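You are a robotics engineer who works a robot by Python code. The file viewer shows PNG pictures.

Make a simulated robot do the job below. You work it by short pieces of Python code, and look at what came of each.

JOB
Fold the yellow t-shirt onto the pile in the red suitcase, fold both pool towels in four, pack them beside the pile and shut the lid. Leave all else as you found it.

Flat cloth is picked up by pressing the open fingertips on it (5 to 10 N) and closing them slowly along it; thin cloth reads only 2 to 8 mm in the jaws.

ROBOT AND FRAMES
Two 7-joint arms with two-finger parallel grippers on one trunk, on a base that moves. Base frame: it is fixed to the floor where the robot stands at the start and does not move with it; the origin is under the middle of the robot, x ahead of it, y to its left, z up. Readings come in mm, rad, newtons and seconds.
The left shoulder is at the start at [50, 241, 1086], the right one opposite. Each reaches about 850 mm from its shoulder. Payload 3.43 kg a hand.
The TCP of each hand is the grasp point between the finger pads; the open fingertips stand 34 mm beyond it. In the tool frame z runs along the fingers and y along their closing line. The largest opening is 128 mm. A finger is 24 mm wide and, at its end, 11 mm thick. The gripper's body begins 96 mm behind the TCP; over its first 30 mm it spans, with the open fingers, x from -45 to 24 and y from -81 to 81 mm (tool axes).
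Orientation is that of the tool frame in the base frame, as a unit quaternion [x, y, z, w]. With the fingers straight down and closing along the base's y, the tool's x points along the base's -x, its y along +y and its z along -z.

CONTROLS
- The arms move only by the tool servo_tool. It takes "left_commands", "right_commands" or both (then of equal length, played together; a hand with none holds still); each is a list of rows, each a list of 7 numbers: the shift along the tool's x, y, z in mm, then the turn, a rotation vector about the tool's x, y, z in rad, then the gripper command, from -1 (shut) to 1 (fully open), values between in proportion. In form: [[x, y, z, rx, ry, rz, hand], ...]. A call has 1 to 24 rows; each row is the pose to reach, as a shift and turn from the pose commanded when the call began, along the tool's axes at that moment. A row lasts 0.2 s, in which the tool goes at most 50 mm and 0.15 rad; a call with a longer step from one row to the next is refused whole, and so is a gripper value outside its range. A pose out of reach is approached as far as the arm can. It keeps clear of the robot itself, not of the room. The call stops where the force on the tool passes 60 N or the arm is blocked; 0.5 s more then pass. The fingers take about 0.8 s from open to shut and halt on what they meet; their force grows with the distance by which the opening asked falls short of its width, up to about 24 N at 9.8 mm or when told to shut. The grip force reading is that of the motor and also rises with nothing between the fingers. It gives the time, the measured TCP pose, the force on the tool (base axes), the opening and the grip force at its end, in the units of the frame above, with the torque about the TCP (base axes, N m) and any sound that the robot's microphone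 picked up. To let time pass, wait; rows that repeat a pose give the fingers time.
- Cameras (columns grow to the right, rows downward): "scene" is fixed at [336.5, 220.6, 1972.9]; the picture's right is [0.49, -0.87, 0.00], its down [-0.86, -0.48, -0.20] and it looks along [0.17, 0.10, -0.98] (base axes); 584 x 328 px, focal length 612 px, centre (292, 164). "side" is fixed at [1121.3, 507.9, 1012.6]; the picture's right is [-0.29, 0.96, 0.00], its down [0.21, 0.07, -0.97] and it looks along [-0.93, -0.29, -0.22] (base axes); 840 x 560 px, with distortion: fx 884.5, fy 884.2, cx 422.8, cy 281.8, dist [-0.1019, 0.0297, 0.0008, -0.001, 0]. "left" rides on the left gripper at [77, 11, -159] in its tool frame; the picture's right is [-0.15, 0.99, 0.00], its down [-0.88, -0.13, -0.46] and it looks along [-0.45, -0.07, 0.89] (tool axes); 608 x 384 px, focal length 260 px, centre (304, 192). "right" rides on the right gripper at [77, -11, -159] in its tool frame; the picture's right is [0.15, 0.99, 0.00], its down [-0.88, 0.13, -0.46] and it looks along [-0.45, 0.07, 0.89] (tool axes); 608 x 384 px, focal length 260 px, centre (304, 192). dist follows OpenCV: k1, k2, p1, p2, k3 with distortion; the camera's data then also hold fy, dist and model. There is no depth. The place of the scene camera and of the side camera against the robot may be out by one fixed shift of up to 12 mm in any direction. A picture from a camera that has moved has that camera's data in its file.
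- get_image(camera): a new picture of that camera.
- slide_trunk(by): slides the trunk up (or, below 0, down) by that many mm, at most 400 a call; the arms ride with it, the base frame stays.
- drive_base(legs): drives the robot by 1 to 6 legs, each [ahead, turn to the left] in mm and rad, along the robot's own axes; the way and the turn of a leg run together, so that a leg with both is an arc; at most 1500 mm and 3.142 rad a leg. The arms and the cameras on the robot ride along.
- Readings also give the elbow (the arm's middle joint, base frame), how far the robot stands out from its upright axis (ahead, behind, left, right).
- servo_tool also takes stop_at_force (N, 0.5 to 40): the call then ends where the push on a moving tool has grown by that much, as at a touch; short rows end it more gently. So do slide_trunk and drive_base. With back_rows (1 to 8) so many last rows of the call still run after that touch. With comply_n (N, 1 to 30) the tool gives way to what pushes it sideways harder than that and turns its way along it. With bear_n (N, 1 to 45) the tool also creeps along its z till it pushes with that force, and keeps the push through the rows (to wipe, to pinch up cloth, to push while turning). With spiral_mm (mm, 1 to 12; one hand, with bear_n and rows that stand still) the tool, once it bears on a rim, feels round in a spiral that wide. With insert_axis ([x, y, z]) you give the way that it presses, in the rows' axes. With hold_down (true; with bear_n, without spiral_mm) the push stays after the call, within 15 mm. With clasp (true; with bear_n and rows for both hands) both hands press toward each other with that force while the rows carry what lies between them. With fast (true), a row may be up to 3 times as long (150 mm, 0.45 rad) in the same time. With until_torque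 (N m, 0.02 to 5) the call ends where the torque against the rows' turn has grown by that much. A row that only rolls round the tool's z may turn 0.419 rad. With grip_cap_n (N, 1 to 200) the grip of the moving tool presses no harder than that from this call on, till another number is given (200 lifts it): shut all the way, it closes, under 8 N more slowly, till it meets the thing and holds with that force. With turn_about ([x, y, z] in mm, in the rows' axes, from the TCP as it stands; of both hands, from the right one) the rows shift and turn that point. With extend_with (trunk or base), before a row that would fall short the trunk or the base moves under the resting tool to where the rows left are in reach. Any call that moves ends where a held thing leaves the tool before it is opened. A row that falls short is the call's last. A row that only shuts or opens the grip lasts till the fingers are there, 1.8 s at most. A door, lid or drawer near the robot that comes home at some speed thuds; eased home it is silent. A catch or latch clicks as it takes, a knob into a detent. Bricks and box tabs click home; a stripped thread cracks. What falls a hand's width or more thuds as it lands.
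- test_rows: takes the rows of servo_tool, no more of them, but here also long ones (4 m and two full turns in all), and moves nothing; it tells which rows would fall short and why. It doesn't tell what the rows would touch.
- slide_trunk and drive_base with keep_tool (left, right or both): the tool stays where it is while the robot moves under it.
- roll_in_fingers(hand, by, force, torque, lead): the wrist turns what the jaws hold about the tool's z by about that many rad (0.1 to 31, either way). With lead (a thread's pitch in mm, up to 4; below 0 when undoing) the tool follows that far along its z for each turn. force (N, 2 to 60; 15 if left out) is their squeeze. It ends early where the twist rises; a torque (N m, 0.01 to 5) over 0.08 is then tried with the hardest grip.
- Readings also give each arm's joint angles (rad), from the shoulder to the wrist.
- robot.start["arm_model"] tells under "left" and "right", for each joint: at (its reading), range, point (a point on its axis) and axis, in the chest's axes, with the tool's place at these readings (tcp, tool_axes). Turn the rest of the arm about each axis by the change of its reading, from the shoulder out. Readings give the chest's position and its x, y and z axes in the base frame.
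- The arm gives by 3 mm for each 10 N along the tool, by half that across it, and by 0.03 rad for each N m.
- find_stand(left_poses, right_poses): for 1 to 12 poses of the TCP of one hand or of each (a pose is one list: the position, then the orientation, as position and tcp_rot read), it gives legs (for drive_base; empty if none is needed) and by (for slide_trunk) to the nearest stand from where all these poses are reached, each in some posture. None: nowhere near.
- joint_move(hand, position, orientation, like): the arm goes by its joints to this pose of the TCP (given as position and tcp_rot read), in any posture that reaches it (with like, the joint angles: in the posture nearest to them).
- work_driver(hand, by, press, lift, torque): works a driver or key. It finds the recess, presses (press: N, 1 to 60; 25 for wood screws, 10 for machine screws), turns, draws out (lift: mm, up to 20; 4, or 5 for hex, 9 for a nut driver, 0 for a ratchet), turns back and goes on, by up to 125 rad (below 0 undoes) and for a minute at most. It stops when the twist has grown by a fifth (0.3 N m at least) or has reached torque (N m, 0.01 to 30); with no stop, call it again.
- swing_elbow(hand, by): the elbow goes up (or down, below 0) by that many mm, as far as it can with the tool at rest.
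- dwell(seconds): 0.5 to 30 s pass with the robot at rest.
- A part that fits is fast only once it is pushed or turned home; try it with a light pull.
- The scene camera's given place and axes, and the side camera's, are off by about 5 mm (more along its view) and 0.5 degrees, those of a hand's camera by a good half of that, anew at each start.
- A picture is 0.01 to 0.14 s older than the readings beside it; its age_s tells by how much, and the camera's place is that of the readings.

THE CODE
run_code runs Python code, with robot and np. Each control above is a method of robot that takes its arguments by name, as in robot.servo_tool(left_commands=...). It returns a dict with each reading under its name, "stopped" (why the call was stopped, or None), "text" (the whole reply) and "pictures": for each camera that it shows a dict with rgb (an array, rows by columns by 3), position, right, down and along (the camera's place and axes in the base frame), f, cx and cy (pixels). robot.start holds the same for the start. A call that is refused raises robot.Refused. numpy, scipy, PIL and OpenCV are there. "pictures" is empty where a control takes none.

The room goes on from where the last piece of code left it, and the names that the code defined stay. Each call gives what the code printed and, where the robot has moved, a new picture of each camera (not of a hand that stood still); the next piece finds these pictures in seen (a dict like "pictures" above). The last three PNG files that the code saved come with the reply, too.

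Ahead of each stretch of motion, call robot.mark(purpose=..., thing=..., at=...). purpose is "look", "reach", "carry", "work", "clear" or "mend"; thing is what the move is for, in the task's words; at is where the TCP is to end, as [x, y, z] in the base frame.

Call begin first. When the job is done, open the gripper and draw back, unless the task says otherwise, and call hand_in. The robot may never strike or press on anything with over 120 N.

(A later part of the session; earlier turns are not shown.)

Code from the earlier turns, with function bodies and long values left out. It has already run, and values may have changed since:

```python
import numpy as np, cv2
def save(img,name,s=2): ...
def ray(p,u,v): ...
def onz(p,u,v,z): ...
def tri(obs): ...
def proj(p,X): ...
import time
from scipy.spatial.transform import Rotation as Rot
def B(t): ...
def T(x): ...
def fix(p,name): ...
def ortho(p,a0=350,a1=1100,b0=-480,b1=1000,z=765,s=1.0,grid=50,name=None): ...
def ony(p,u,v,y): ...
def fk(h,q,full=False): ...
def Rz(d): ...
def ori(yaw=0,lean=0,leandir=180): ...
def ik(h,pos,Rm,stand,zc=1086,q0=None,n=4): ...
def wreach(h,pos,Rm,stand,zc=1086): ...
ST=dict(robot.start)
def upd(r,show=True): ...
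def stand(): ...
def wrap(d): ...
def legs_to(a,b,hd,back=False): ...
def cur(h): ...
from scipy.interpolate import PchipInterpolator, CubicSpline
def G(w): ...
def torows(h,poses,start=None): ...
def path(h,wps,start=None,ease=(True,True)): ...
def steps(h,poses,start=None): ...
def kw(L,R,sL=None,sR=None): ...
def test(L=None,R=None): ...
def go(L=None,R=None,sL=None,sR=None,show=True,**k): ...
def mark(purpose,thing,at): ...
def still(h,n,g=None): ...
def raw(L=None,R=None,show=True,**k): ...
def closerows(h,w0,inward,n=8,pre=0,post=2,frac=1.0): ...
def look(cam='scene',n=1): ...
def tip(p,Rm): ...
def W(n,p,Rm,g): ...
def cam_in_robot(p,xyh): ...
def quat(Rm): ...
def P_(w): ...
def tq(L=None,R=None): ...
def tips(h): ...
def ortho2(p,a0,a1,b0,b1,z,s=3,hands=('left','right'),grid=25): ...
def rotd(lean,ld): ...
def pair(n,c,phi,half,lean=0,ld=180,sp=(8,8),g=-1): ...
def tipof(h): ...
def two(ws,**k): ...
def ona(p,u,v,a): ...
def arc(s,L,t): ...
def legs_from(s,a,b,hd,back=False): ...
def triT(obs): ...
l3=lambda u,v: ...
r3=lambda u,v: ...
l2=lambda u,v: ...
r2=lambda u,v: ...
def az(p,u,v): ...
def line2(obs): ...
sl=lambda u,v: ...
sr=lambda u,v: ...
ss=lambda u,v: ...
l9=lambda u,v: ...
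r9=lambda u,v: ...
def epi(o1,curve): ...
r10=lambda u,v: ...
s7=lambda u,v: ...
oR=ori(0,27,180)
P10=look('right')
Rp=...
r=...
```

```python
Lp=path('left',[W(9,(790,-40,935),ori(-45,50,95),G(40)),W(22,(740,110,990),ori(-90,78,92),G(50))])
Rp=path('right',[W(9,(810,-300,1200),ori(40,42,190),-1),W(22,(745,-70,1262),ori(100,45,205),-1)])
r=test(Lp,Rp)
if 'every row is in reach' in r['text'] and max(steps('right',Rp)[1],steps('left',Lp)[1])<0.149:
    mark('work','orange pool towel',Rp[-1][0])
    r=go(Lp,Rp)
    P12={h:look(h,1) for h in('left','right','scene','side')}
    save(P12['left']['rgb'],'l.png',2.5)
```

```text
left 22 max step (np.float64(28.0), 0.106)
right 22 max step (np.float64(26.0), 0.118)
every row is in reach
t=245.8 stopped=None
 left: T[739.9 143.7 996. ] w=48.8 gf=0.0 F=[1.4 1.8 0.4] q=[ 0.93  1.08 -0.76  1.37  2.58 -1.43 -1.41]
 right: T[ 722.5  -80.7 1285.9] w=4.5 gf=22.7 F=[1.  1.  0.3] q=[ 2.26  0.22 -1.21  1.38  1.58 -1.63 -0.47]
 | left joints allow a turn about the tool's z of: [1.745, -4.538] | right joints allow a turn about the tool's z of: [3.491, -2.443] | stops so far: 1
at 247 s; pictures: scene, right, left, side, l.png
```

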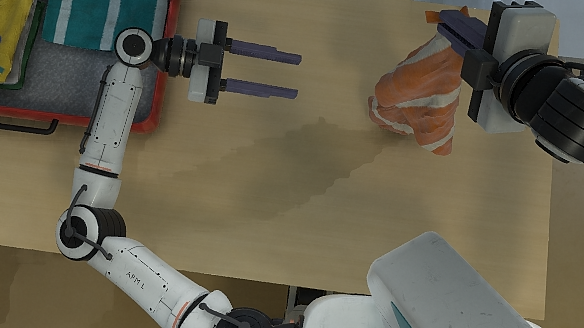

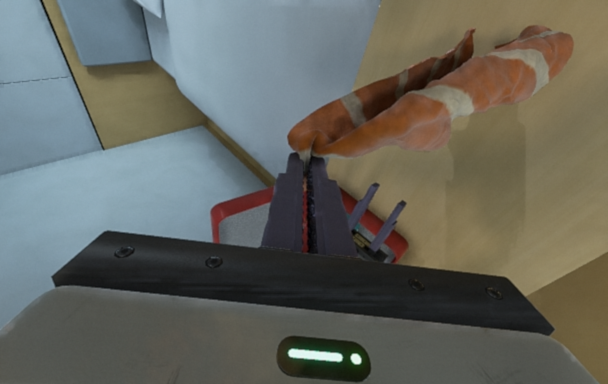

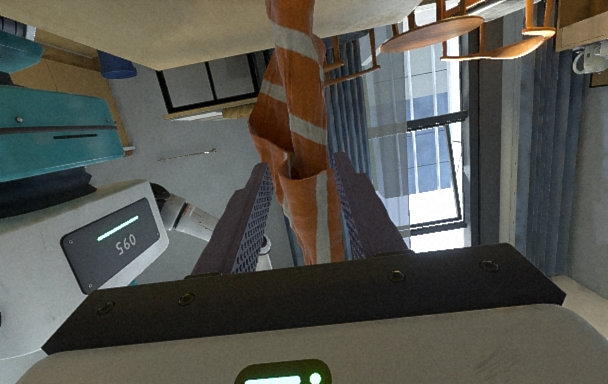

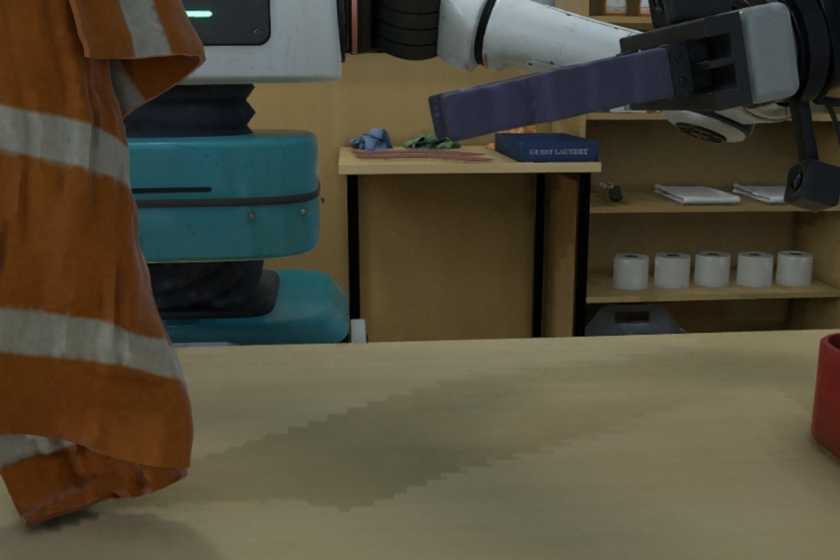

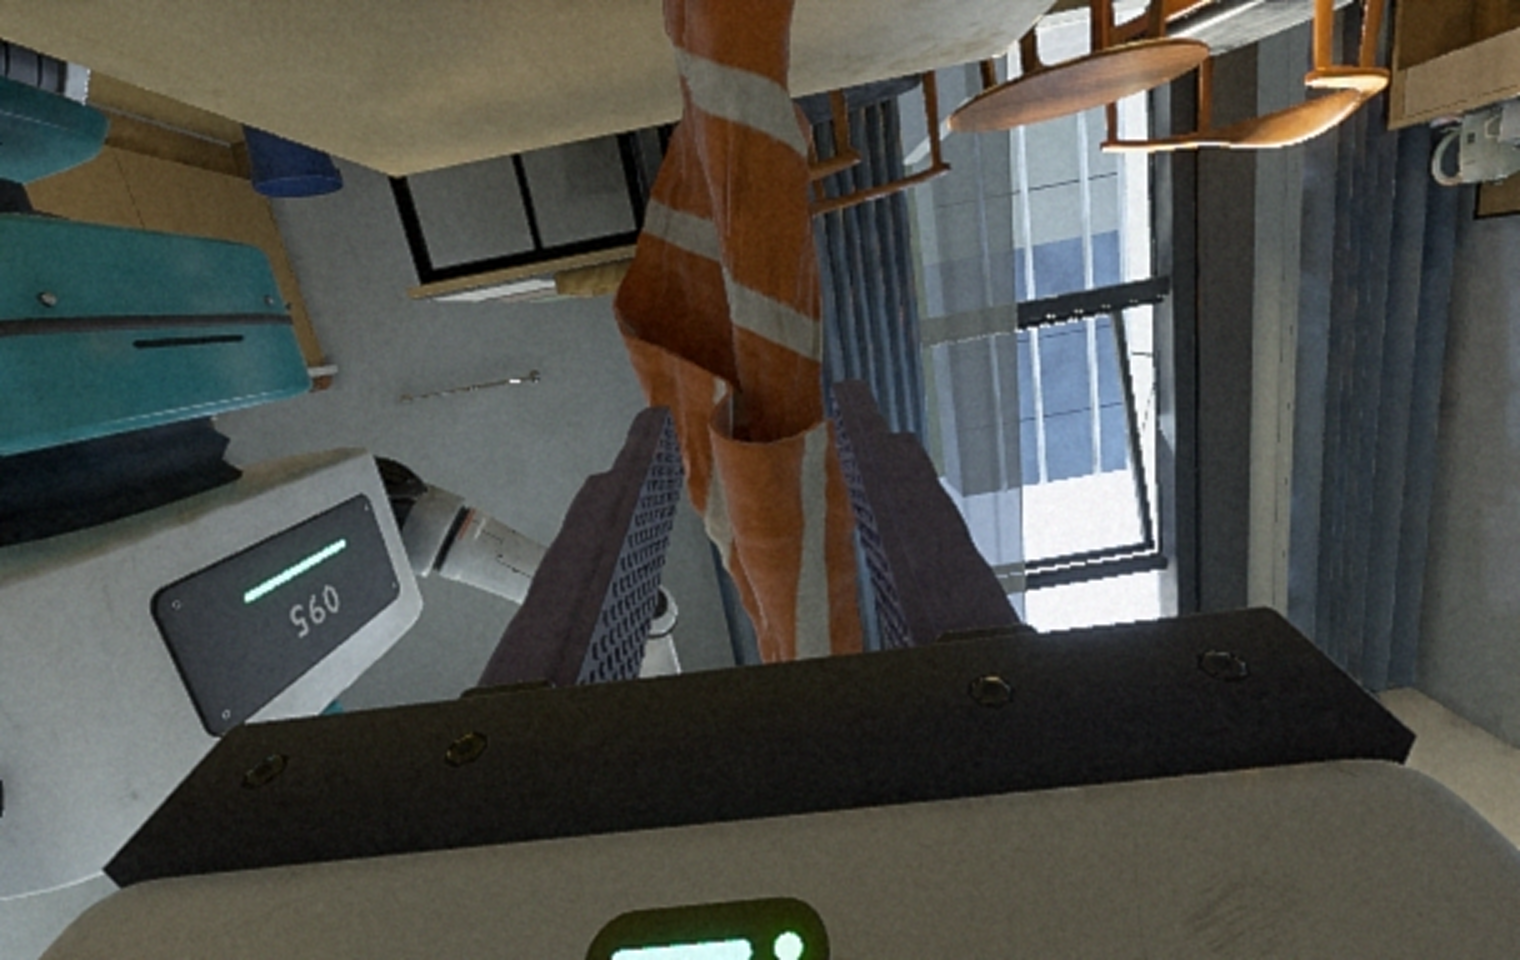

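```python
P12={h:look(h,1) for h in('left','right','scene','side')}
save(P12['left']['rgb'][90:280,230:380],'l.png',6)
save(P12['side']['rgb'][0:200,0:260],'d.png',5)
save(P12['scene']['rgb'][0:170,350:500],'s.png',7)
```

```text
at 251 s; pictures: l.png, d.png, s.png
```

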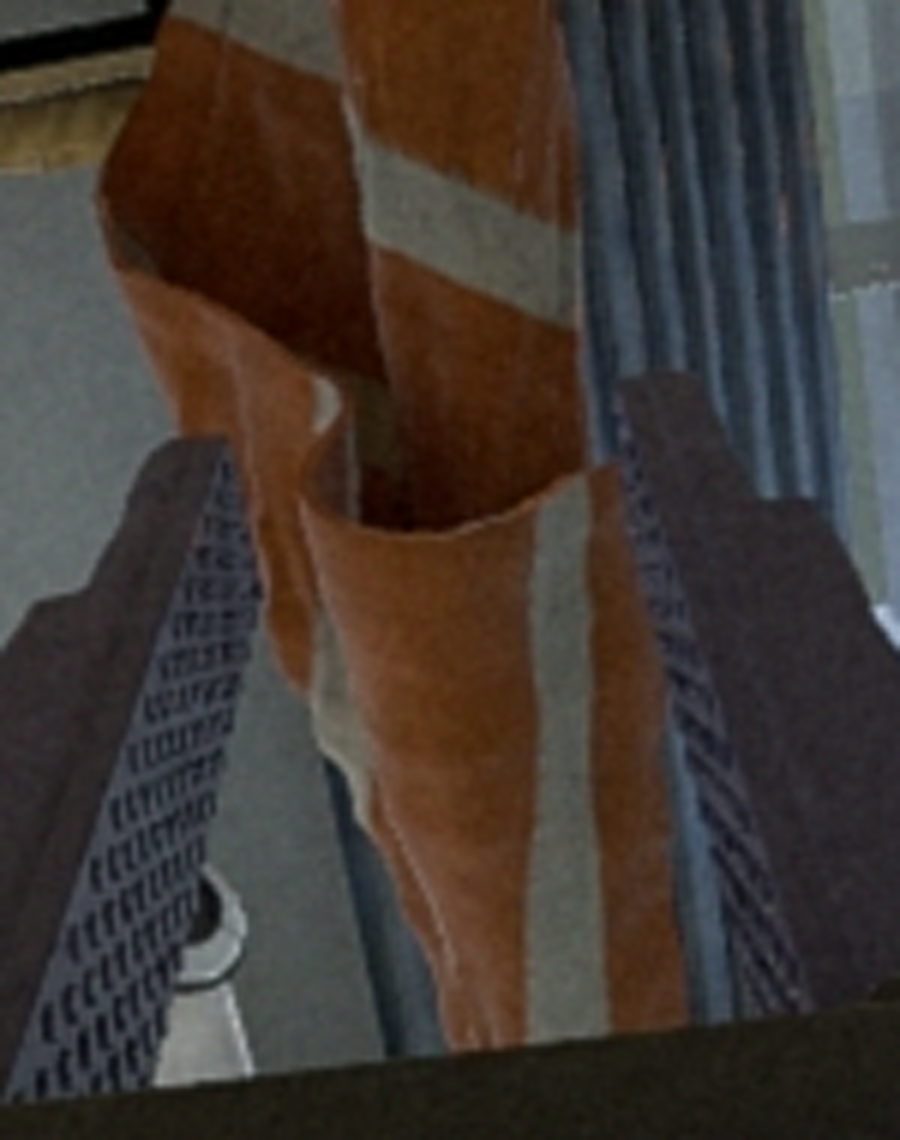

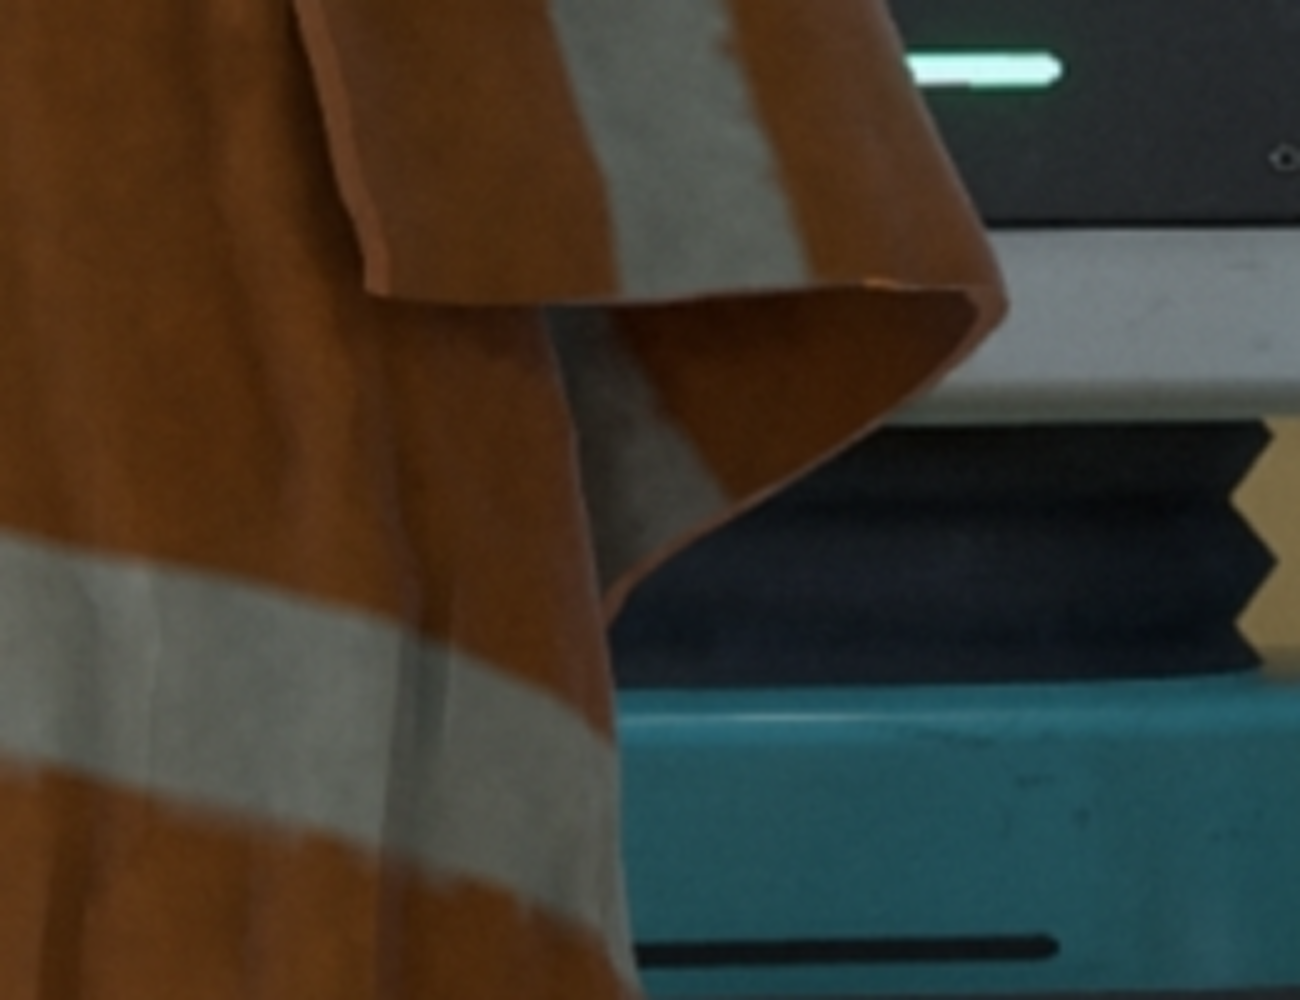

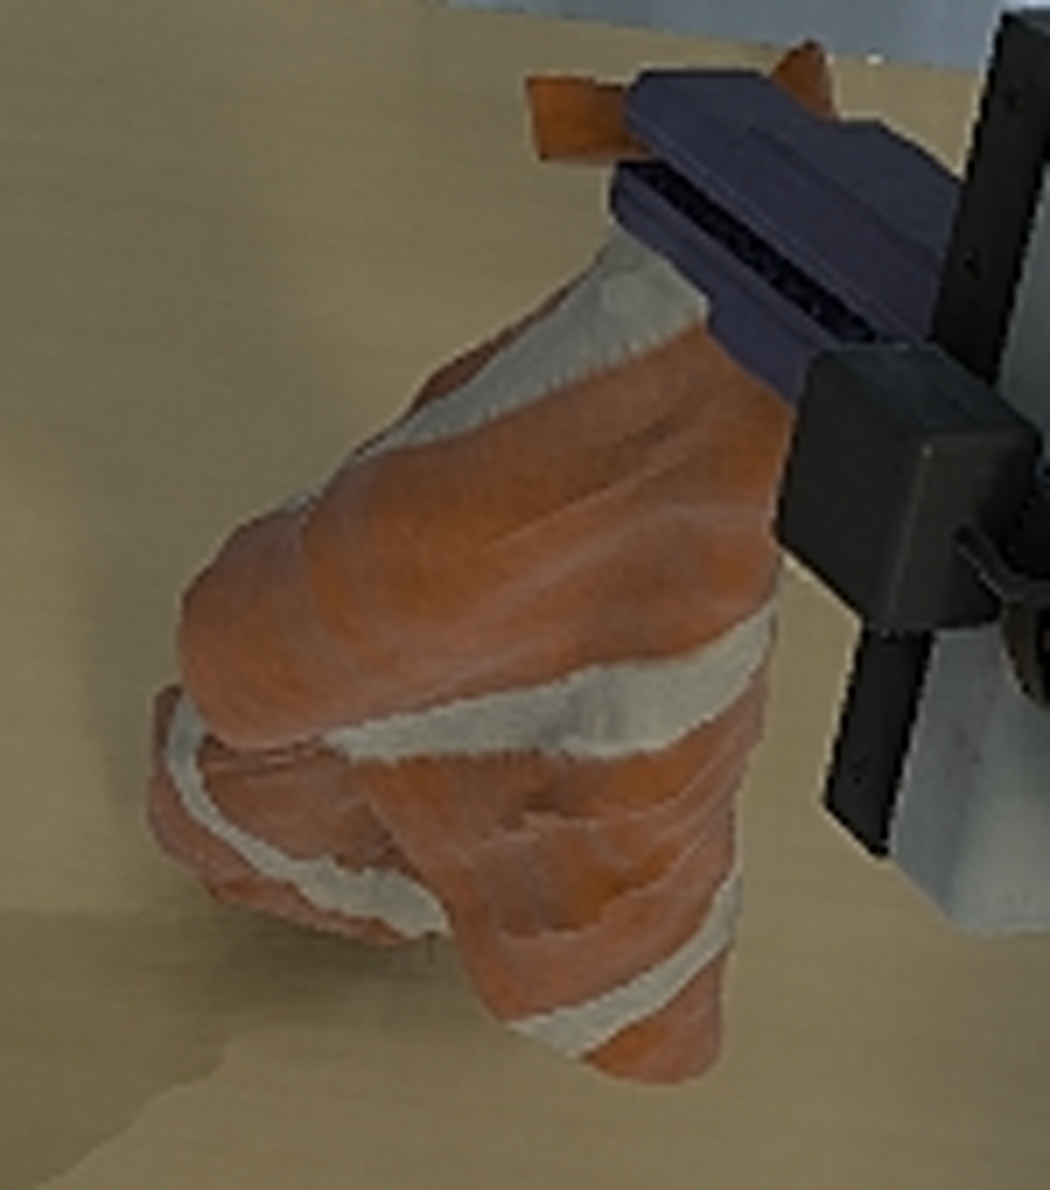

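```python
l12=lambda u,v:(P12['left'],230+u/6,90+v/6);d12=lambda u,v:(P12['side'],u/5,v/5)
print('stripe out',triT([d12(622,300),l12(590,472)]),'stripe in',triT([d12(810,285),l12(540,500)]))
print('corner',triT([d12(372,292),l12(630,455)]))
print('loop',triT([d12(1005,305),l12(400,535)]),triT([d12(960,365),l12(305,500)]))
print('stripe2',triT([d12(733,505),l12(335,410)]))
print('body stripe at silhouette',triT([d12(615,750),l12(375,247)]),triT([d12(620,930),l12(358,135)]))
for k in range(4):
    p=look('side');im=p['rgb'][50:66,40:130].astype(int);row=im[5,:,0];print(robot.get_image(camera='side').get('t'),np.argmax(np.diff(row))+40);time.sleep(0.4)
print(tipof('left'),tipof('right'))
```

```text
stripe out (array([ 770.,  -54., 1024.]), [0.4, 0.4]) stripe in (array([ 757.,  -38., 1026.]), [0.3, 0.3])
corner (array([ 782.,  -75., 1025.]), [0.8, 0.8])
loop (array([ 725.,  -23., 1024.]), [0.8, 0.8]) (array([ 704.,  -32., 1016.]), [1.0, 1.0])
stripe2 (array([ 712.,  -57., 1001.]), [1.2, 1.2])
body stripe at silhouette (array([728., -69., 970.]), [5.7, 5.7]) (array([728., -69., 947.]), [8.6, 8.6])
None 70
None 70
None 70
None 70
[740.98733054 110.47916071 988.99179497] [ 744.42029746  -70.50065932 1261.92837491]
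at 251 s; pictures: none, as the robot has not moved
```

```python
lv=np.array([-0.52,0.854,0]);nv=np.array([0.854,0.52,0]);uv=np.array([0,0,1.])
def gori(pitch):
    c,s=np.cos(np.radians(pitch)),np.sin(np.radians(pitch))
    z=-c*lv+s*uv;x=s*lv+c*uv;return np.stack([x,np.cross(z,x),z],1)
def rv(ax,d): return Rot.from_rotvec(np.array(ax,float)/np.linalg.norm(ax)*np.radians(d)).as_matrix()
R0=cur('left')[1];Rg=gori(38);Rpre=gori(24)
# pre-roll: negative about the tool's z
def rollpath(Ra,Rb,sign,fr):
    za,zb=Ra[:,2],Rb[:,2];sw=np.cross(za,zb);ang=np.degrees(np.arctan2(np.linalg.norm(sw),za@zb))
    Rs=rv(sw,ang)@Ra;M=Rs.T@Rb;ro=np.degrees(np.arctan2(M[1,0],M[0,0]))
    if sign>0 and ro<0: ro+=360
    if sign<0 and ro>0: ro-=360
    return [rv(sw,ang*f)@Ra@Rz(ro*f) for f in fr],ang,ro
Rs,ang,ro=rollpath(R0,Rpre,-1,[1/3,2/3,1]);print('swing',ang,'roll',ro)
Lw=[W(8,(742,75,990),Rs[0],G(40)),W(16,(746,25,990),Rs[1],G(32)),W(24,(755,-28,990),Rs[2],G(28))]
Lg=[W(0,(775,-63,1042),Rg,G(28))]
Rf=ori(0,70,180)
Rs2,ang,ro=rollpath(Rg,Rf,+1,[1/4,2/4,3/4,1]);print('swing',ang,'roll',ro)
Lu=[W(0,(800,-10,1075),Rs2[0],-1),W(0,(805,20,1140),Rs2[1],-1),W(0,(800,20,1215),Rs2[2],-1),W(0,(795,10,1280),Rs2[3],-1)]
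pr=cur('right');Rr=[(pr[0],pr[1],-1)]*4
Ru=[W(0,(755,-100,1268),ori(75,50,200),-1),W(0,(770,-145,1274),ori(50,54,194),-1),W(0,(785,-195,1278),ori(25,58,187),-1),W(0,(795,-228,1280),ori(0,62,180),-1)]
def tq2(L,R):
    # long rows: keep the rotation vector continuous
    return robot.test_rows(**kw(L,R))['text']
print(tq2([P_(w) for w in Lw+Lg+Lu],Rr+[P_(w) for w in Ru]))
q=np.array(ST['left_joint angles']);st=stand();print(ST['left_elbow'],T(ST['left_elbow']))
for w in Lw+Lg+Lu:
    e,q=ik('left',w[1],w[2],st,q0=q,n=1);x,oo,pp=fk('left',q,True);f=lambda v:(Rz(st[2])@v+[st[0],st[1],1086]).round(0)
    print(round(e,1),q.round(2),'elbow',f(pp[3]),'wrist',f(pp[5]))
```

```text
swing 45.982048976093836 roll -178.68289022237204
swing 79.95041045712783 roll 191.479676196208
every row is in reach
[258.0, 531.0, 1004.0] [ 435.35647083  398.73517941 1004.        ]
0.0 [ 0.71  1.16 -0.75  1.6   2.83 -1.07 -0.57] elbow [397. 412. 992.] wrist [689. 340. 989.]
0.0 [ 0.34  0.98 -0.47  1.8   2.83 -0.76  0.35] elbow [374. 386. 923.] wrist [652. 271. 933.]
0.0 [ 0.19  0.68 -0.42  1.88  2.83 -0.54  1.16] elbow [362. 321. 847.] wrist [627. 183. 880.]
0.0 [ 0.29  0.39 -0.42  1.74  2.83 -0.63  1.05] elbow [397. 242. 813.] wrist [664. 119. 876.]
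0.0 [ 0.29  0.64 -0.4   2.09  2.52 -0.04  0.75] elbow [388. 312. 849.] wrist [615. 150. 961.]
0.0 [ 1.85  1.15 -1.86  2.36  2.83  0.77  0.48] elbow [ 437.  408. 1121.] wrist [ 567.  139. 1092.]
75.6 [ 2.65  0.9  -2.54  2.3   2.83  0.75  0.13] elbow [ 405.  369. 1256.] wrist [ 575.  141. 1158.]
0.0 [ 2.94  0.45 -2.19  1.87  1.54 -1.    1.38] elbow [ 366.  254. 1363.] wrist [ 541.   10. 1372.]
at 251 s; pictures: scene, side
```

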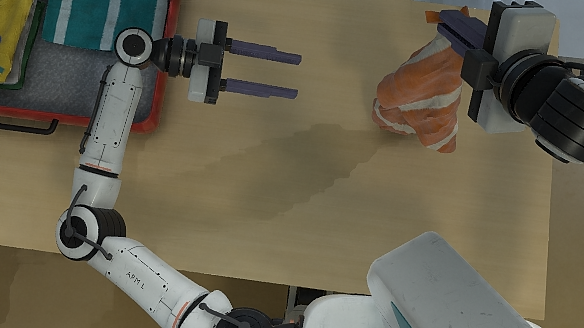

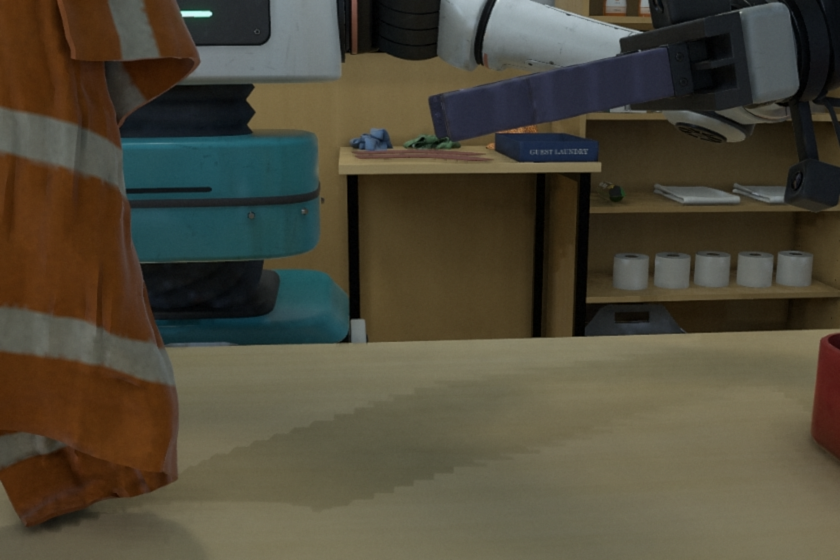

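```python
FL=Rz(180)
Rg2=gori(38)@FL;Rpre2=gori(24)@FL;Rf2=ori(180,70,180)
Rs2,ang,ro=rollpath(Rg2,Rf2,+1,np.arange(1,9)/8);print('swing',ang,'roll',ro)
pp_=PchipInterpolator([0,2,4,6,8],np.array([(775,-63,1042),(800,-10,1075),(805,20,1140),(800,20,1215),(795,10,1280)]))
seq=[W(0,(750,-5,992),Rpre2,0),W(0,(775,-63,1042),Rg2,0)]+[W(0,pp_(i+1),Rs2[i],0) for i in range(8)]+[W(0,(985,10,1232),ori(180,72,180),0),W(0,(700,10,1105),ori(180,45,180),0),W(0,(550,10,1005),ori(180,10,180),0),W(0,(800,10,775),ori(180,40,180),0)]
q=np.array([0.9,0.9,-1.0,1.6,0.3,0.9,1.0])
QS=[]
for w in seq:
    e,q=ik('left',w[1],w[2],st,q0=q,n=1);x,oo,pp=fk('left',q,True);f=lambda v:(Rz(st[2])@v+[st[0],st[1],1086]).round(0)
    QS.append(q);print(round(e,1),q.round(2),'elbow',f(pp[3]),'wrist',f(pp[5]))
print('joint interpolation to the first')
q0=np.array(ST['left_joint angles'])
for s_ in np.linspace(0,1,7):
    x,oo,pp=fk('left',q0+(QS[0]-q0)*s_,True);print(round(s_,2),'tcp',f(x),'elbow',f(pp[3]),'wrist',f(pp[5]))
```

```text
swing 79.95041045712783 roll 191.479676196208
0.0 [ 0.49  1.02 -0.91  1.89  0.53  0.64  0.51] elbow [390. 389. 937.] wrist [622. 206. 882.]
0.0 [ 0.57  0.7  -0.91  1.74  0.56  0.68  0.39] elbow [441. 320. 884.] wrist [664. 119. 876.]
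0.0 [ 0.4   0.7  -0.64  1.91  0.49  0.38  0.06] elbow [407. 324. 867.] wrist [641. 140. 913.]
0.0 [ 0.31  0.67 -0.43  2.09  0.29  0.03 -0.15] elbow [389. 318. 855.] wrist [615. 150. 961.]
0.0 [ 0.39  0.74 -0.39  2.25  0.14 -0.33 -0.29] elbow [402. 337. 876.] wrist [ 589.  151. 1022.]
0.0 [ 0.68  0.86 -0.52  2.36  0.19 -0.73 -0.52] elbow [442. 362. 935.] wrist [ 567.  139. 1092.]
0.0 [ 1.08  0.84 -0.68  2.38  0.39 -1.14 -0.88] elbow [494. 357. 999.] wrist [ 550.  112. 1165.]
0.0 [ 1.45  0.75 -0.81  2.29  0.6  -1.46 -1.26] elbow [ 534.  334. 1072.] wrist [ 539.   83. 1239.]
0.0 [ 1.75  0.62 -0.91  2.11  0.77 -1.69 -1.64] elbow [ 552.  301. 1144.] wrist [ 536.   49. 1308.]
0.0 [ 1.98  0.48 -1.01  1.87  0.91 -1.83 -2.06] elbow [ 552.  262. 1208.] wrist [ 541.   10. 1372.]
0.0 [ 1.82  0.36 -1.18  1.34  0.68 -1.31 -2.24] elbow [ 583.  226. 1165.] wrist [ 728.   10. 1315.]
0.0 [ 1.93  0.58 -1.12  2.16  1.38 -1.93 -1.68] elbow [ 545.  289. 1189.] wrist [ 509.   10. 1296.]
0.0 [ 1.86  0.58 -1.11  2.24  1.99 -1.91 -1.4 ] elbow [ 552.  290. 1171.] wrist [ 503.   10. 1271.]
0.0 [ 1.33  0.62 -1.65  1.99  0.6  -1.36 -1.64] elbow [ 552.  299. 1022.] wrist [626.  10. 982.]
joint interpolation to the first
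0.0 tcp [736. 145. 995.] elbow [ 432.  400. 1003.] wrist [ 729.  376. 1043.]
0.17 tcp [797. 146. 909.] elbow [428. 398. 991.] wrist [ 723.  346. 1012.]
0.33 tcp [846. 162. 862.] elbow [422. 396. 979.] wrist [712. 316. 981.]
0.5 tcp [877. 166. 860.] elbow [415. 395. 968.] wrist [695. 286. 952.]
0.67 tcp [876. 139. 894.] elbow [408. 393. 957.] wrist [675. 258. 925.]
0.83 tcp [830.  84. 941.] elbow [399. 391. 946.] wrist [650. 231. 902.]
1.0 tcp [734.  22. 978.] elbow [390. 389. 937.] wrist [622. 206. 882.]
at 251 s; pictures: none, as the robot has not moved
```

```python
w=W(0,(738,15,992),gori(22)@FL,0)
e,q=ik('left',w[1],w[2],st,q0=[0.9,1.25,-1.35,1.9,0.95,0.65,0.5],n=1);x,oo,pp=fk('left',q,True);print(e,q.round(2),f(pp[3]),f(pp[5]))
mark('reach','orange pool towel',w[1])
try:
    r=upd(robot.joint_move(hand='left',position=B(w[1]).tolist(),orientation=quat(w[2]),like=q.tolist()));print(T(ST['left_elbow']))
except robot.Refused as ex: print('refused',ex)
```

```text
6.83266164834157e-05 [ 0.84  1.19 -1.37  1.94  0.82  0.77  0.32] [ 398.  414. 1001.] [608. 229. 891.]
refused it found no way there; nothing moved
at 251 s; pictures: scene, side
```

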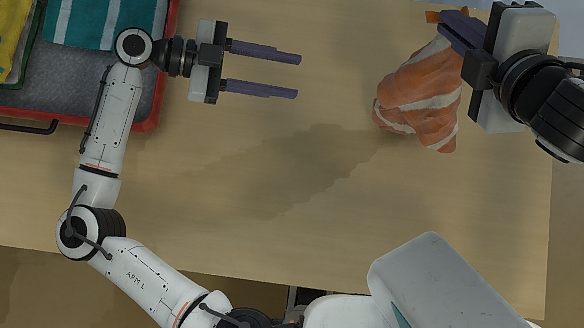

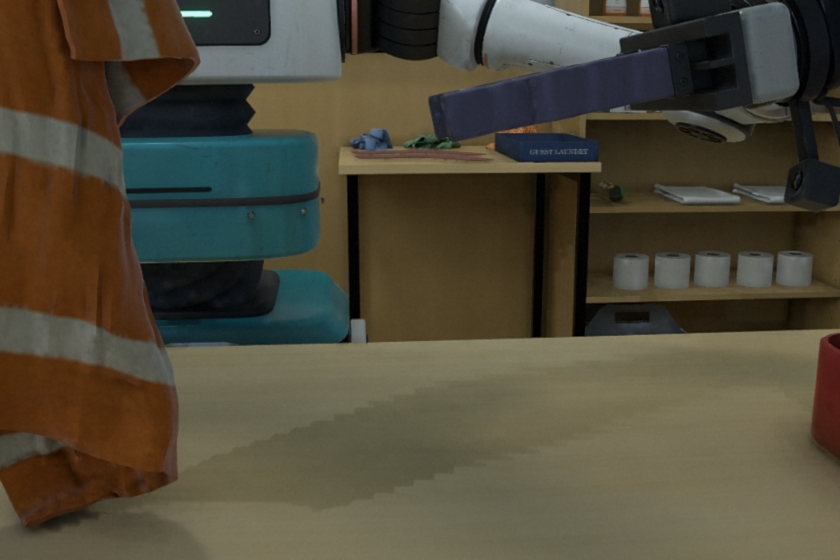

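```python
def fkT(h,q):
    st=stand();x,oo,pp=fk(h,q,True);g=lambda v:(Rz(st[2])@v+[st[0],st[1],ST['chest position'][2]])
    return g(x),Rz(st[2])@oo,[g(p) for p in pp]
q0=np.array(ST['left_joint angles'])
w=W(0,(748,35,1010),gori(12)@FL,0)
e,q1=ik('left',w[1],w[2],st,q0=[0.95,1.25,-1.35,1.9,0.9,0.55,0.3],n=1);print(e,q1.round(2),fkT('left',q1)[2][3].round(0),fkT('left',q1)[2][5].round(0))
N=24;ks=np.arange(0,N+1)/N
sm=lambda x:np.clip(x,0,1)**2*(3-2*np.clip(x,0,1))
Q=q0+np.outer(sm(ks)*0.6+0.4*ks,q1-q0)
Q[:,4]=q0[4]+(q1[4]-q0[4])*sm(ks/0.62)
Q[:,5]=PchipInterpolator([0,0.3,0.6,1],[q0[5],-0.72,-0.25,q1[5]])(ks)
Q[:,6]=q0[6]+(q1[6]-q0[6])*sm(ks/0.62)
p0,R0=cur('left');off=p0-fkT('left',q0)[0]
Lp=[]
for i in range(1,N+1):
    x,oo,pp=fkT('left',Q[i]);Lp.append((x+off,oo,G(50-20*ks[i])))
    if i%3==0: print(i,Q[i].round(2),'tip',(x+34*oo[:,2]).round(0),'cam',(x+oo@[100,11,-159]).round(0),'elbow',pp[3].round(0),'wrist',pp[5].round(0))
r=test(Lp,None)
```

```text
0.0002768834764219144 [ 1.04  1.33 -1.43  2.    0.69  0.59  0.59] [ 378.  429. 1043.] [611. 261. 955.]
3 [ 0.94  1.1  -0.81  1.42  2.38 -1.1  -1.2 ] tip [816. 127. 950.] cam [747. 331. 920.] elbow [ 429.  403. 1007.] wrist [ 725.  365. 1040.]
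6 [ 0.95  1.13 -0.89  1.49  1.91 -0.82 -0.7 ] tip [879. 189. 885.] cam [730. 346. 906.] elbow [ 423.  407. 1012.] wrist [ 717.  347. 1032.]
9 [ 0.97  1.17 -0.99  1.59  1.34 -0.59 -0.1 ] tip [919. 251. 875.] cam [723. 343. 896.] elbow [ 416.  411. 1018.] wrist [ 705.  328. 1020.]
12 [ 0.99  1.21 -1.09  1.69  0.88 -0.41  0.4 ] tip [929. 252. 897.] cam [724. 325. 885.] elbow [ 408.  416. 1024.] wrist [ 688.  308. 1005.]
15 [ 1.01  1.25 -1.2   1.79  0.69 -0.2   0.59] tip [907. 194. 912.] cam [717. 293. 872.] elbow [ 399.  421. 1031.] wrist [667. 291. 988.]
18 [ 1.02  1.28 -1.3   1.88  0.69  0.04  0.59] tip [862. 123. 928.] cam [702. 256. 862.] elbow [ 390.  425. 1036.] wrist [644. 277. 973.]
21 [ 1.04  1.31 -1.38  1.95  0.69  0.3   0.59] tip [807.  68. 961.] cam [685. 218. 861.] elbow [ 383.  428. 1040.] wrist [624. 267. 962.]
24 [ 1.04  1.33 -1.43  2.    0.69  0.59  0.59] tip [ 748.   35. 1011.] cam [670. 184. 873.] elbow [ 378.  429. 1043.] wrist [611. 261. 955.]
left 24 max step (np.float64(32.5), 0.167)
every row is in reach
at 251 s; pictures: scene, side
```

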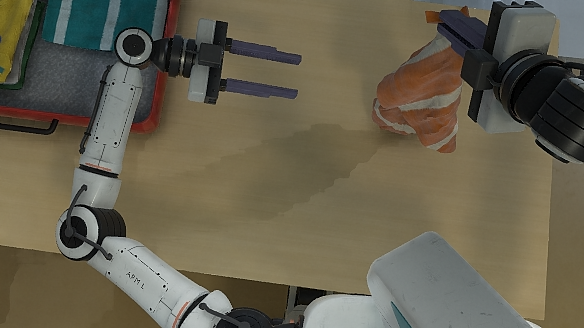

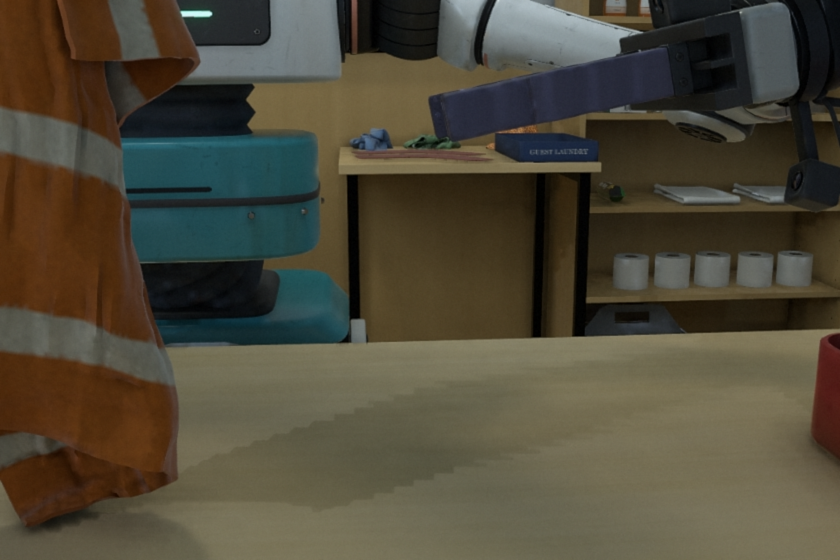

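```python
kf=np.linspace(0,1,241)
Q=q0+np.outer(sm(kf/0.85),q1-q0)
Q[:,4]=q0[4]+(q1[4]-q0[4])*sm((kf-0.08)/0.56)
Q[:,5]=PchipInterpolator([0,0.28,0.62,1],[q0[5],-0.58,-0.22,q1[5]])(kf)
Q[:,6]=q0[6]+(q1[6]-q0[6])*sm((kf-0.08)/0.56)
F_=[fkT('left',q) for q in Q]
d=np.r_[0,np.cumsum([np.hypot(Rot.from_matrix(F_[i][1].T@F_[i+1][1]).magnitude(),0.35*abs(Q[i+1,4]-Q[i,4])) for i in range(240)])]
k=np.arange(1,25)/24;s_=k-0.4*np.sin(2*np.pi*k)/(2*np.pi)
idx=np.clip(np.searchsorted(d,s_*d[-1]),0,240)
Lp=[(F_[i][0]+off,F_[i][1],G(50-20*i/240)) for i in idx]
for i in idx[2::3]: print(Q[i].round(2),'tip',(F_[i][0]+34*F_[i][1][:,2]).round(0),'cam',(F_[i][0]+F_[i][1]@[100,11,-159]).round(0))
r=test(Lp,None)
if 'every row is in reach' in r['text'] and steps('left',Lp)[1]<0.149:
    mark('reach','orange pool towel',Lp[-1][0])
    r=go(Lp,None);print(T(ST['left_elbow']))
```

```text
[ 0.93  1.08 -0.77  1.38  2.58 -1.22 -1.41] tip [790. 115. 999.] cam [760. 321. 933.]
[ 0.94  1.1  -0.8   1.41  2.53 -0.95 -1.36] tip [850. 130. 996.] cam [771. 322. 931.]
[ 0.95  1.13 -0.89  1.49  2.22 -0.66 -1.03] tip [898. 165. 949.] cam [759. 329. 915.]
[ 0.98  1.19 -1.04  1.64  1.54 -0.46 -0.31] tip [911. 206. 893.] cam [729. 325. 890.]
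[ 1.03  1.29 -1.32  1.9   0.69 -0.2   0.59] tip [862. 158. 873.] cam [681. 275. 850.]
[ 1.04  1.33 -1.42  2.    0.69  0.14  0.59] tip [802.  75. 911.] cam [662. 227. 844.]
[ 1.04  1.33 -1.43  2.    0.69  0.4   0.59] tip [774.  46. 970.] cam [668. 201. 859.]
[ 1.04  1.33 -1.43  2.    0.69  0.59  0.59] tip [ 748.   35. 1011.] cam [670. 184. 873.]
left 24 max step (np.float64(46.9), 0.124)
every row is in reach
t=256.3 stopped=None
 left: T[ 733.3   61.8 1004.3] w=31.0 gf=0.0 F=[0.6 2.  0.8] q=[ 1.23  1.34 -1.64  2.    0.77  0.62  0.54]
 right: T[ 722.6  -80.7 1285.8] w=4.5 gf=22.4 F=[1.1 1.6 0.5] q=[ 2.26  0.22 -1.21  1.38  1.58 -1.63 -0.47]
 | left joints allow a turn about the tool's z of: [5.061, -2.618] | stops so far: 1
[ 385.67233211  428.08626729 1056.        ]
at 256 s; pictures: scene, left, side
```

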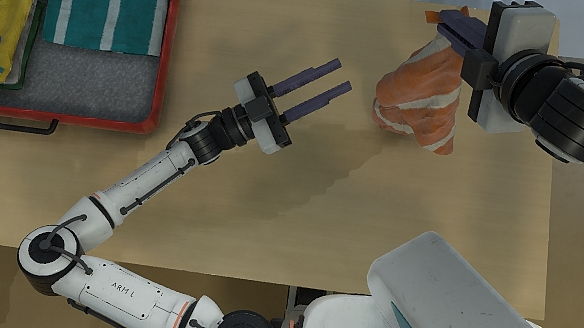

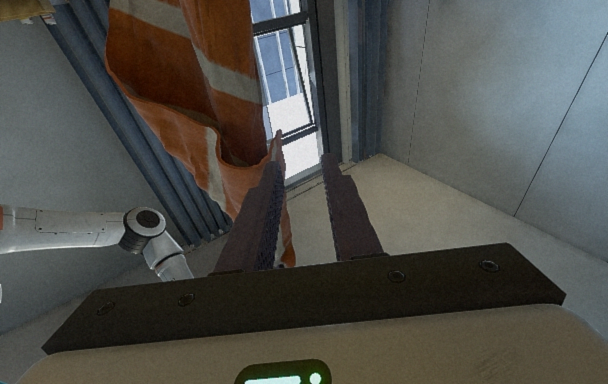

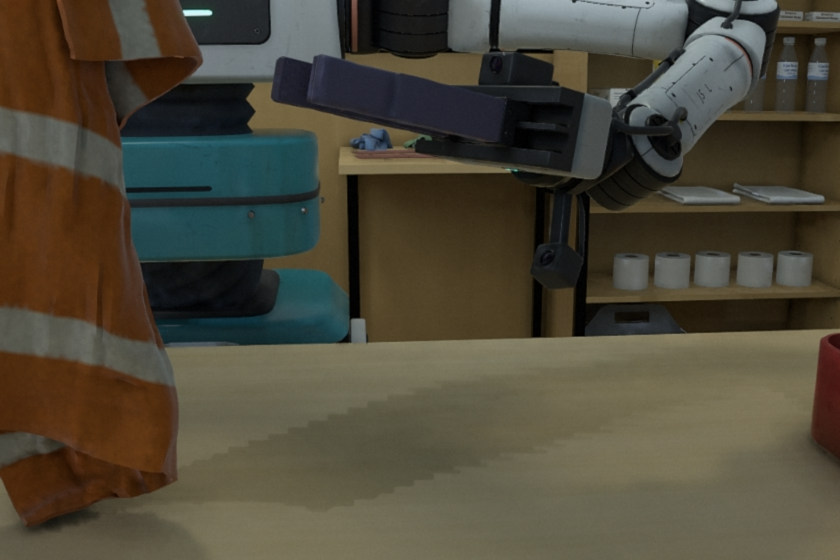

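```python
P13={h:look(h,1) for h in('left','side')}
save(P13['left']['rgb'][80:230,190:350],'l.png',7)
save(P13['side']['rgb'][0:200,0:260],'d.png',5)
for X in[(782,-75,1025),(770,-54,1024),(757,-38,1026),(725,-23,1024),(704,-32,1016)]:
    u=proj(P13['left'],B(X))[0][0];v=proj(P13['side'],B(X))[0][0];print(X,((u-[190,80])*7).round(0),(v*5).round(0))
```

```text
(782, -75, 1025) [609. 343.] [377. 288.]
(770, -54, 1024) [603. 405.] [624. 297.]
(757, -38, 1026) [580. 484.] [810. 278.]
(725, -23, 1024) [421. 601.] [1008.  303.]
(704, -32, 1016) [233. 587.] [963. 378.]
at 256 s; pictures: l.png, d.png
```

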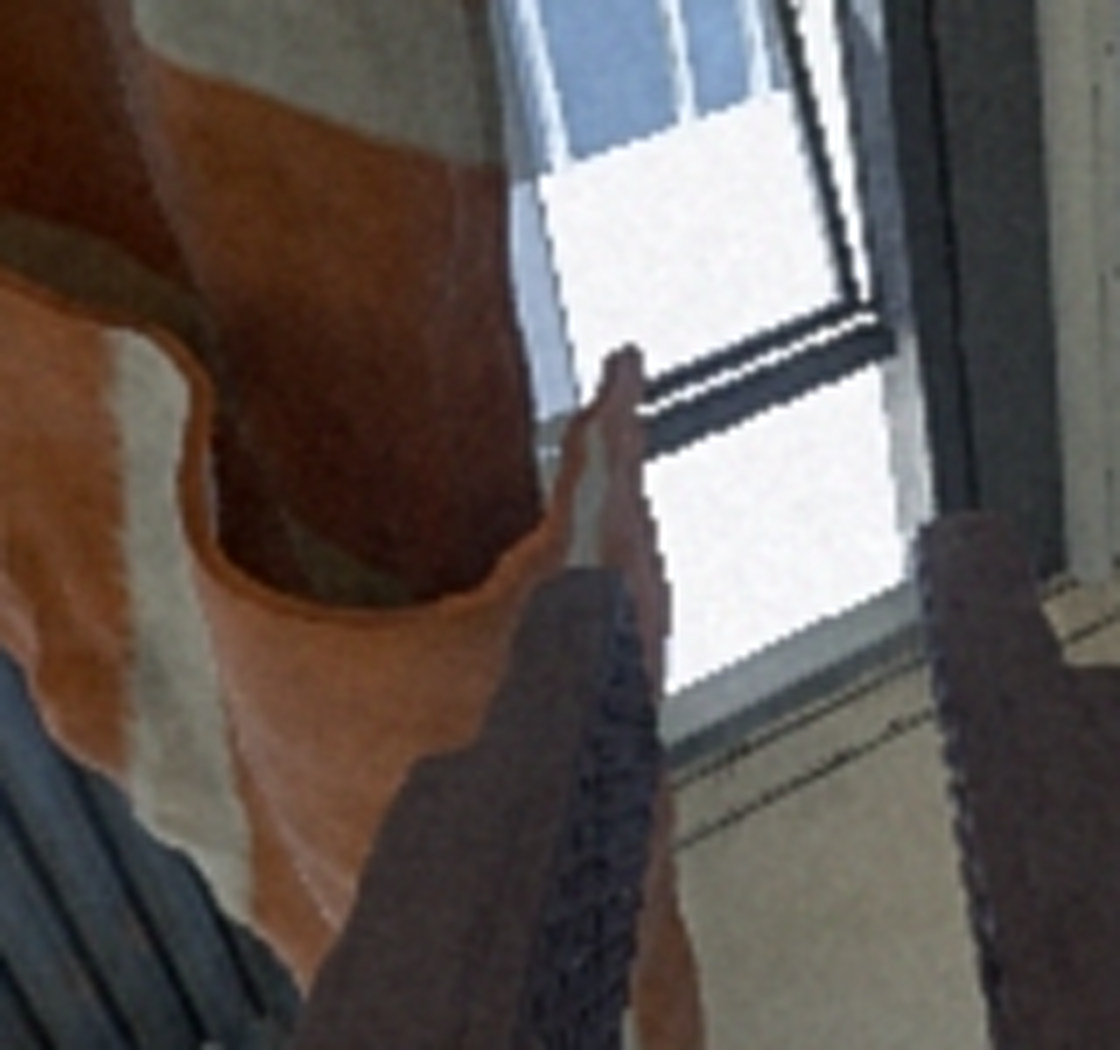

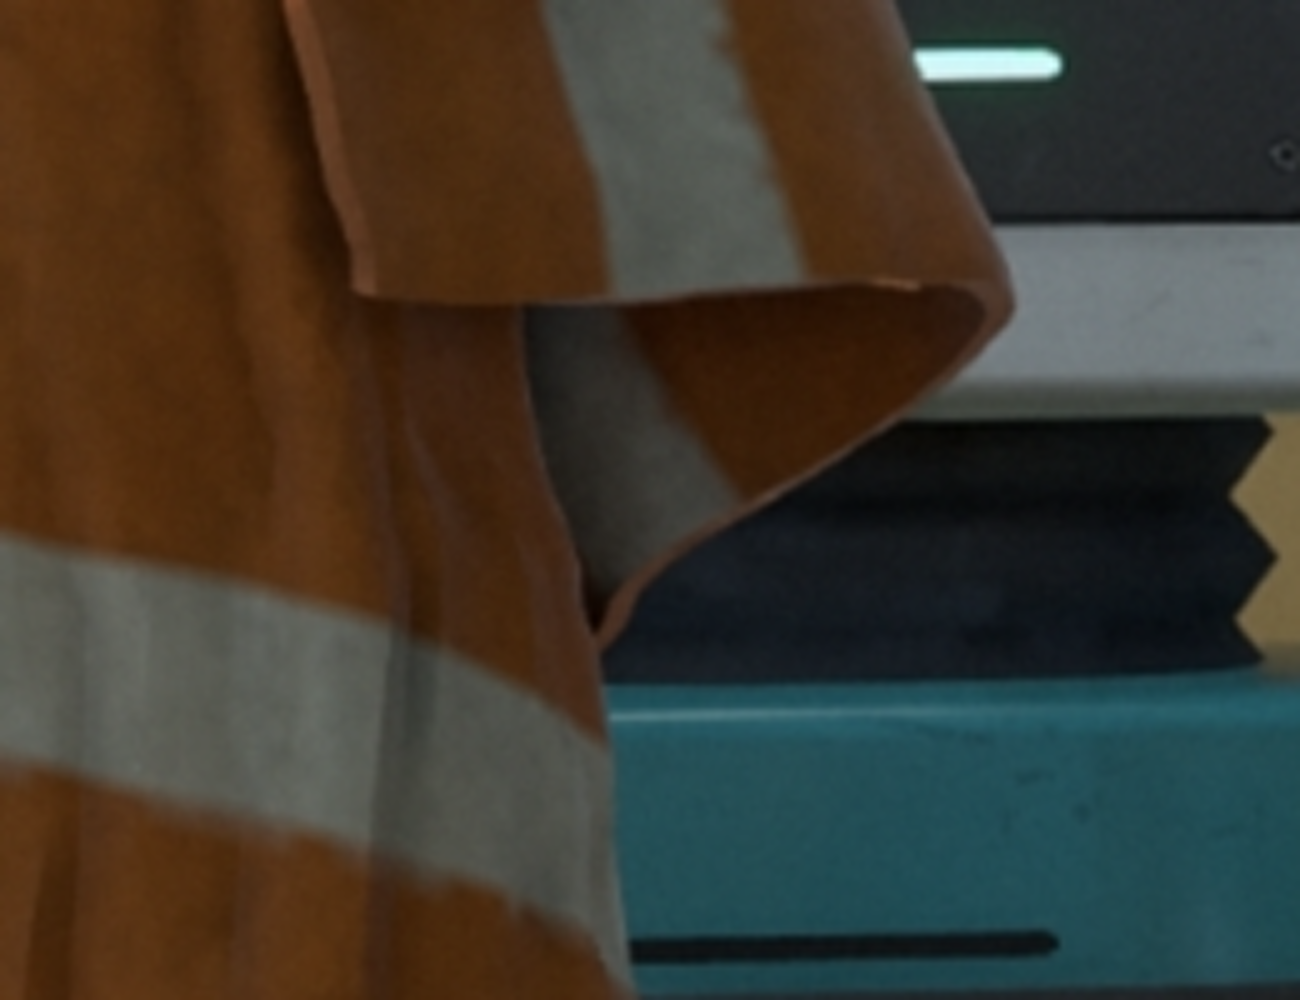

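```python
Lp=path('left',[W(5,(749,-6,997),gori(23)@FL,G(29)),W(10,(765,-42,1012),gori(32)@FL,G(28)),W(15,(777,-63,1043),gori(38)@FL,G(28))])
r=test(Lp,None)
if 'every row is in reach' in r['text']:
    mark('reach','orange pool towel',Lp[-1][0])
    r=go(Lp,None);print(T(ST['left_elbow']))
    save(look('left')['rgb'][60:250,200:400],'l.png',5)
```

```text
left 15 max step (np.float64(14.5), 0.052)
every row is in reach
t=259.8 stopped=None
 left: T[ 763.5  -40.1 1022. ] w=28.0 gf=0.1 F=[-2.5  2.1 -2.1] q=[ 1.01  0.82 -1.52  1.75  1.08  0.94  0.06]
 right: T[ 722.6  -80.7 1285.9] w=4.5 gf=23.3 F=[0.9 1.7 0.5] q=[ 2.26  0.22 -1.21  1.38  1.58 -1.63 -0.47]
 | left joints allow a turn about the tool's z of: [4.538, -2.967] | stops so far: 1
[491.62476579 345.26669353 968.        ]
at 260 s; pictures: scene, left, side, l.png
```

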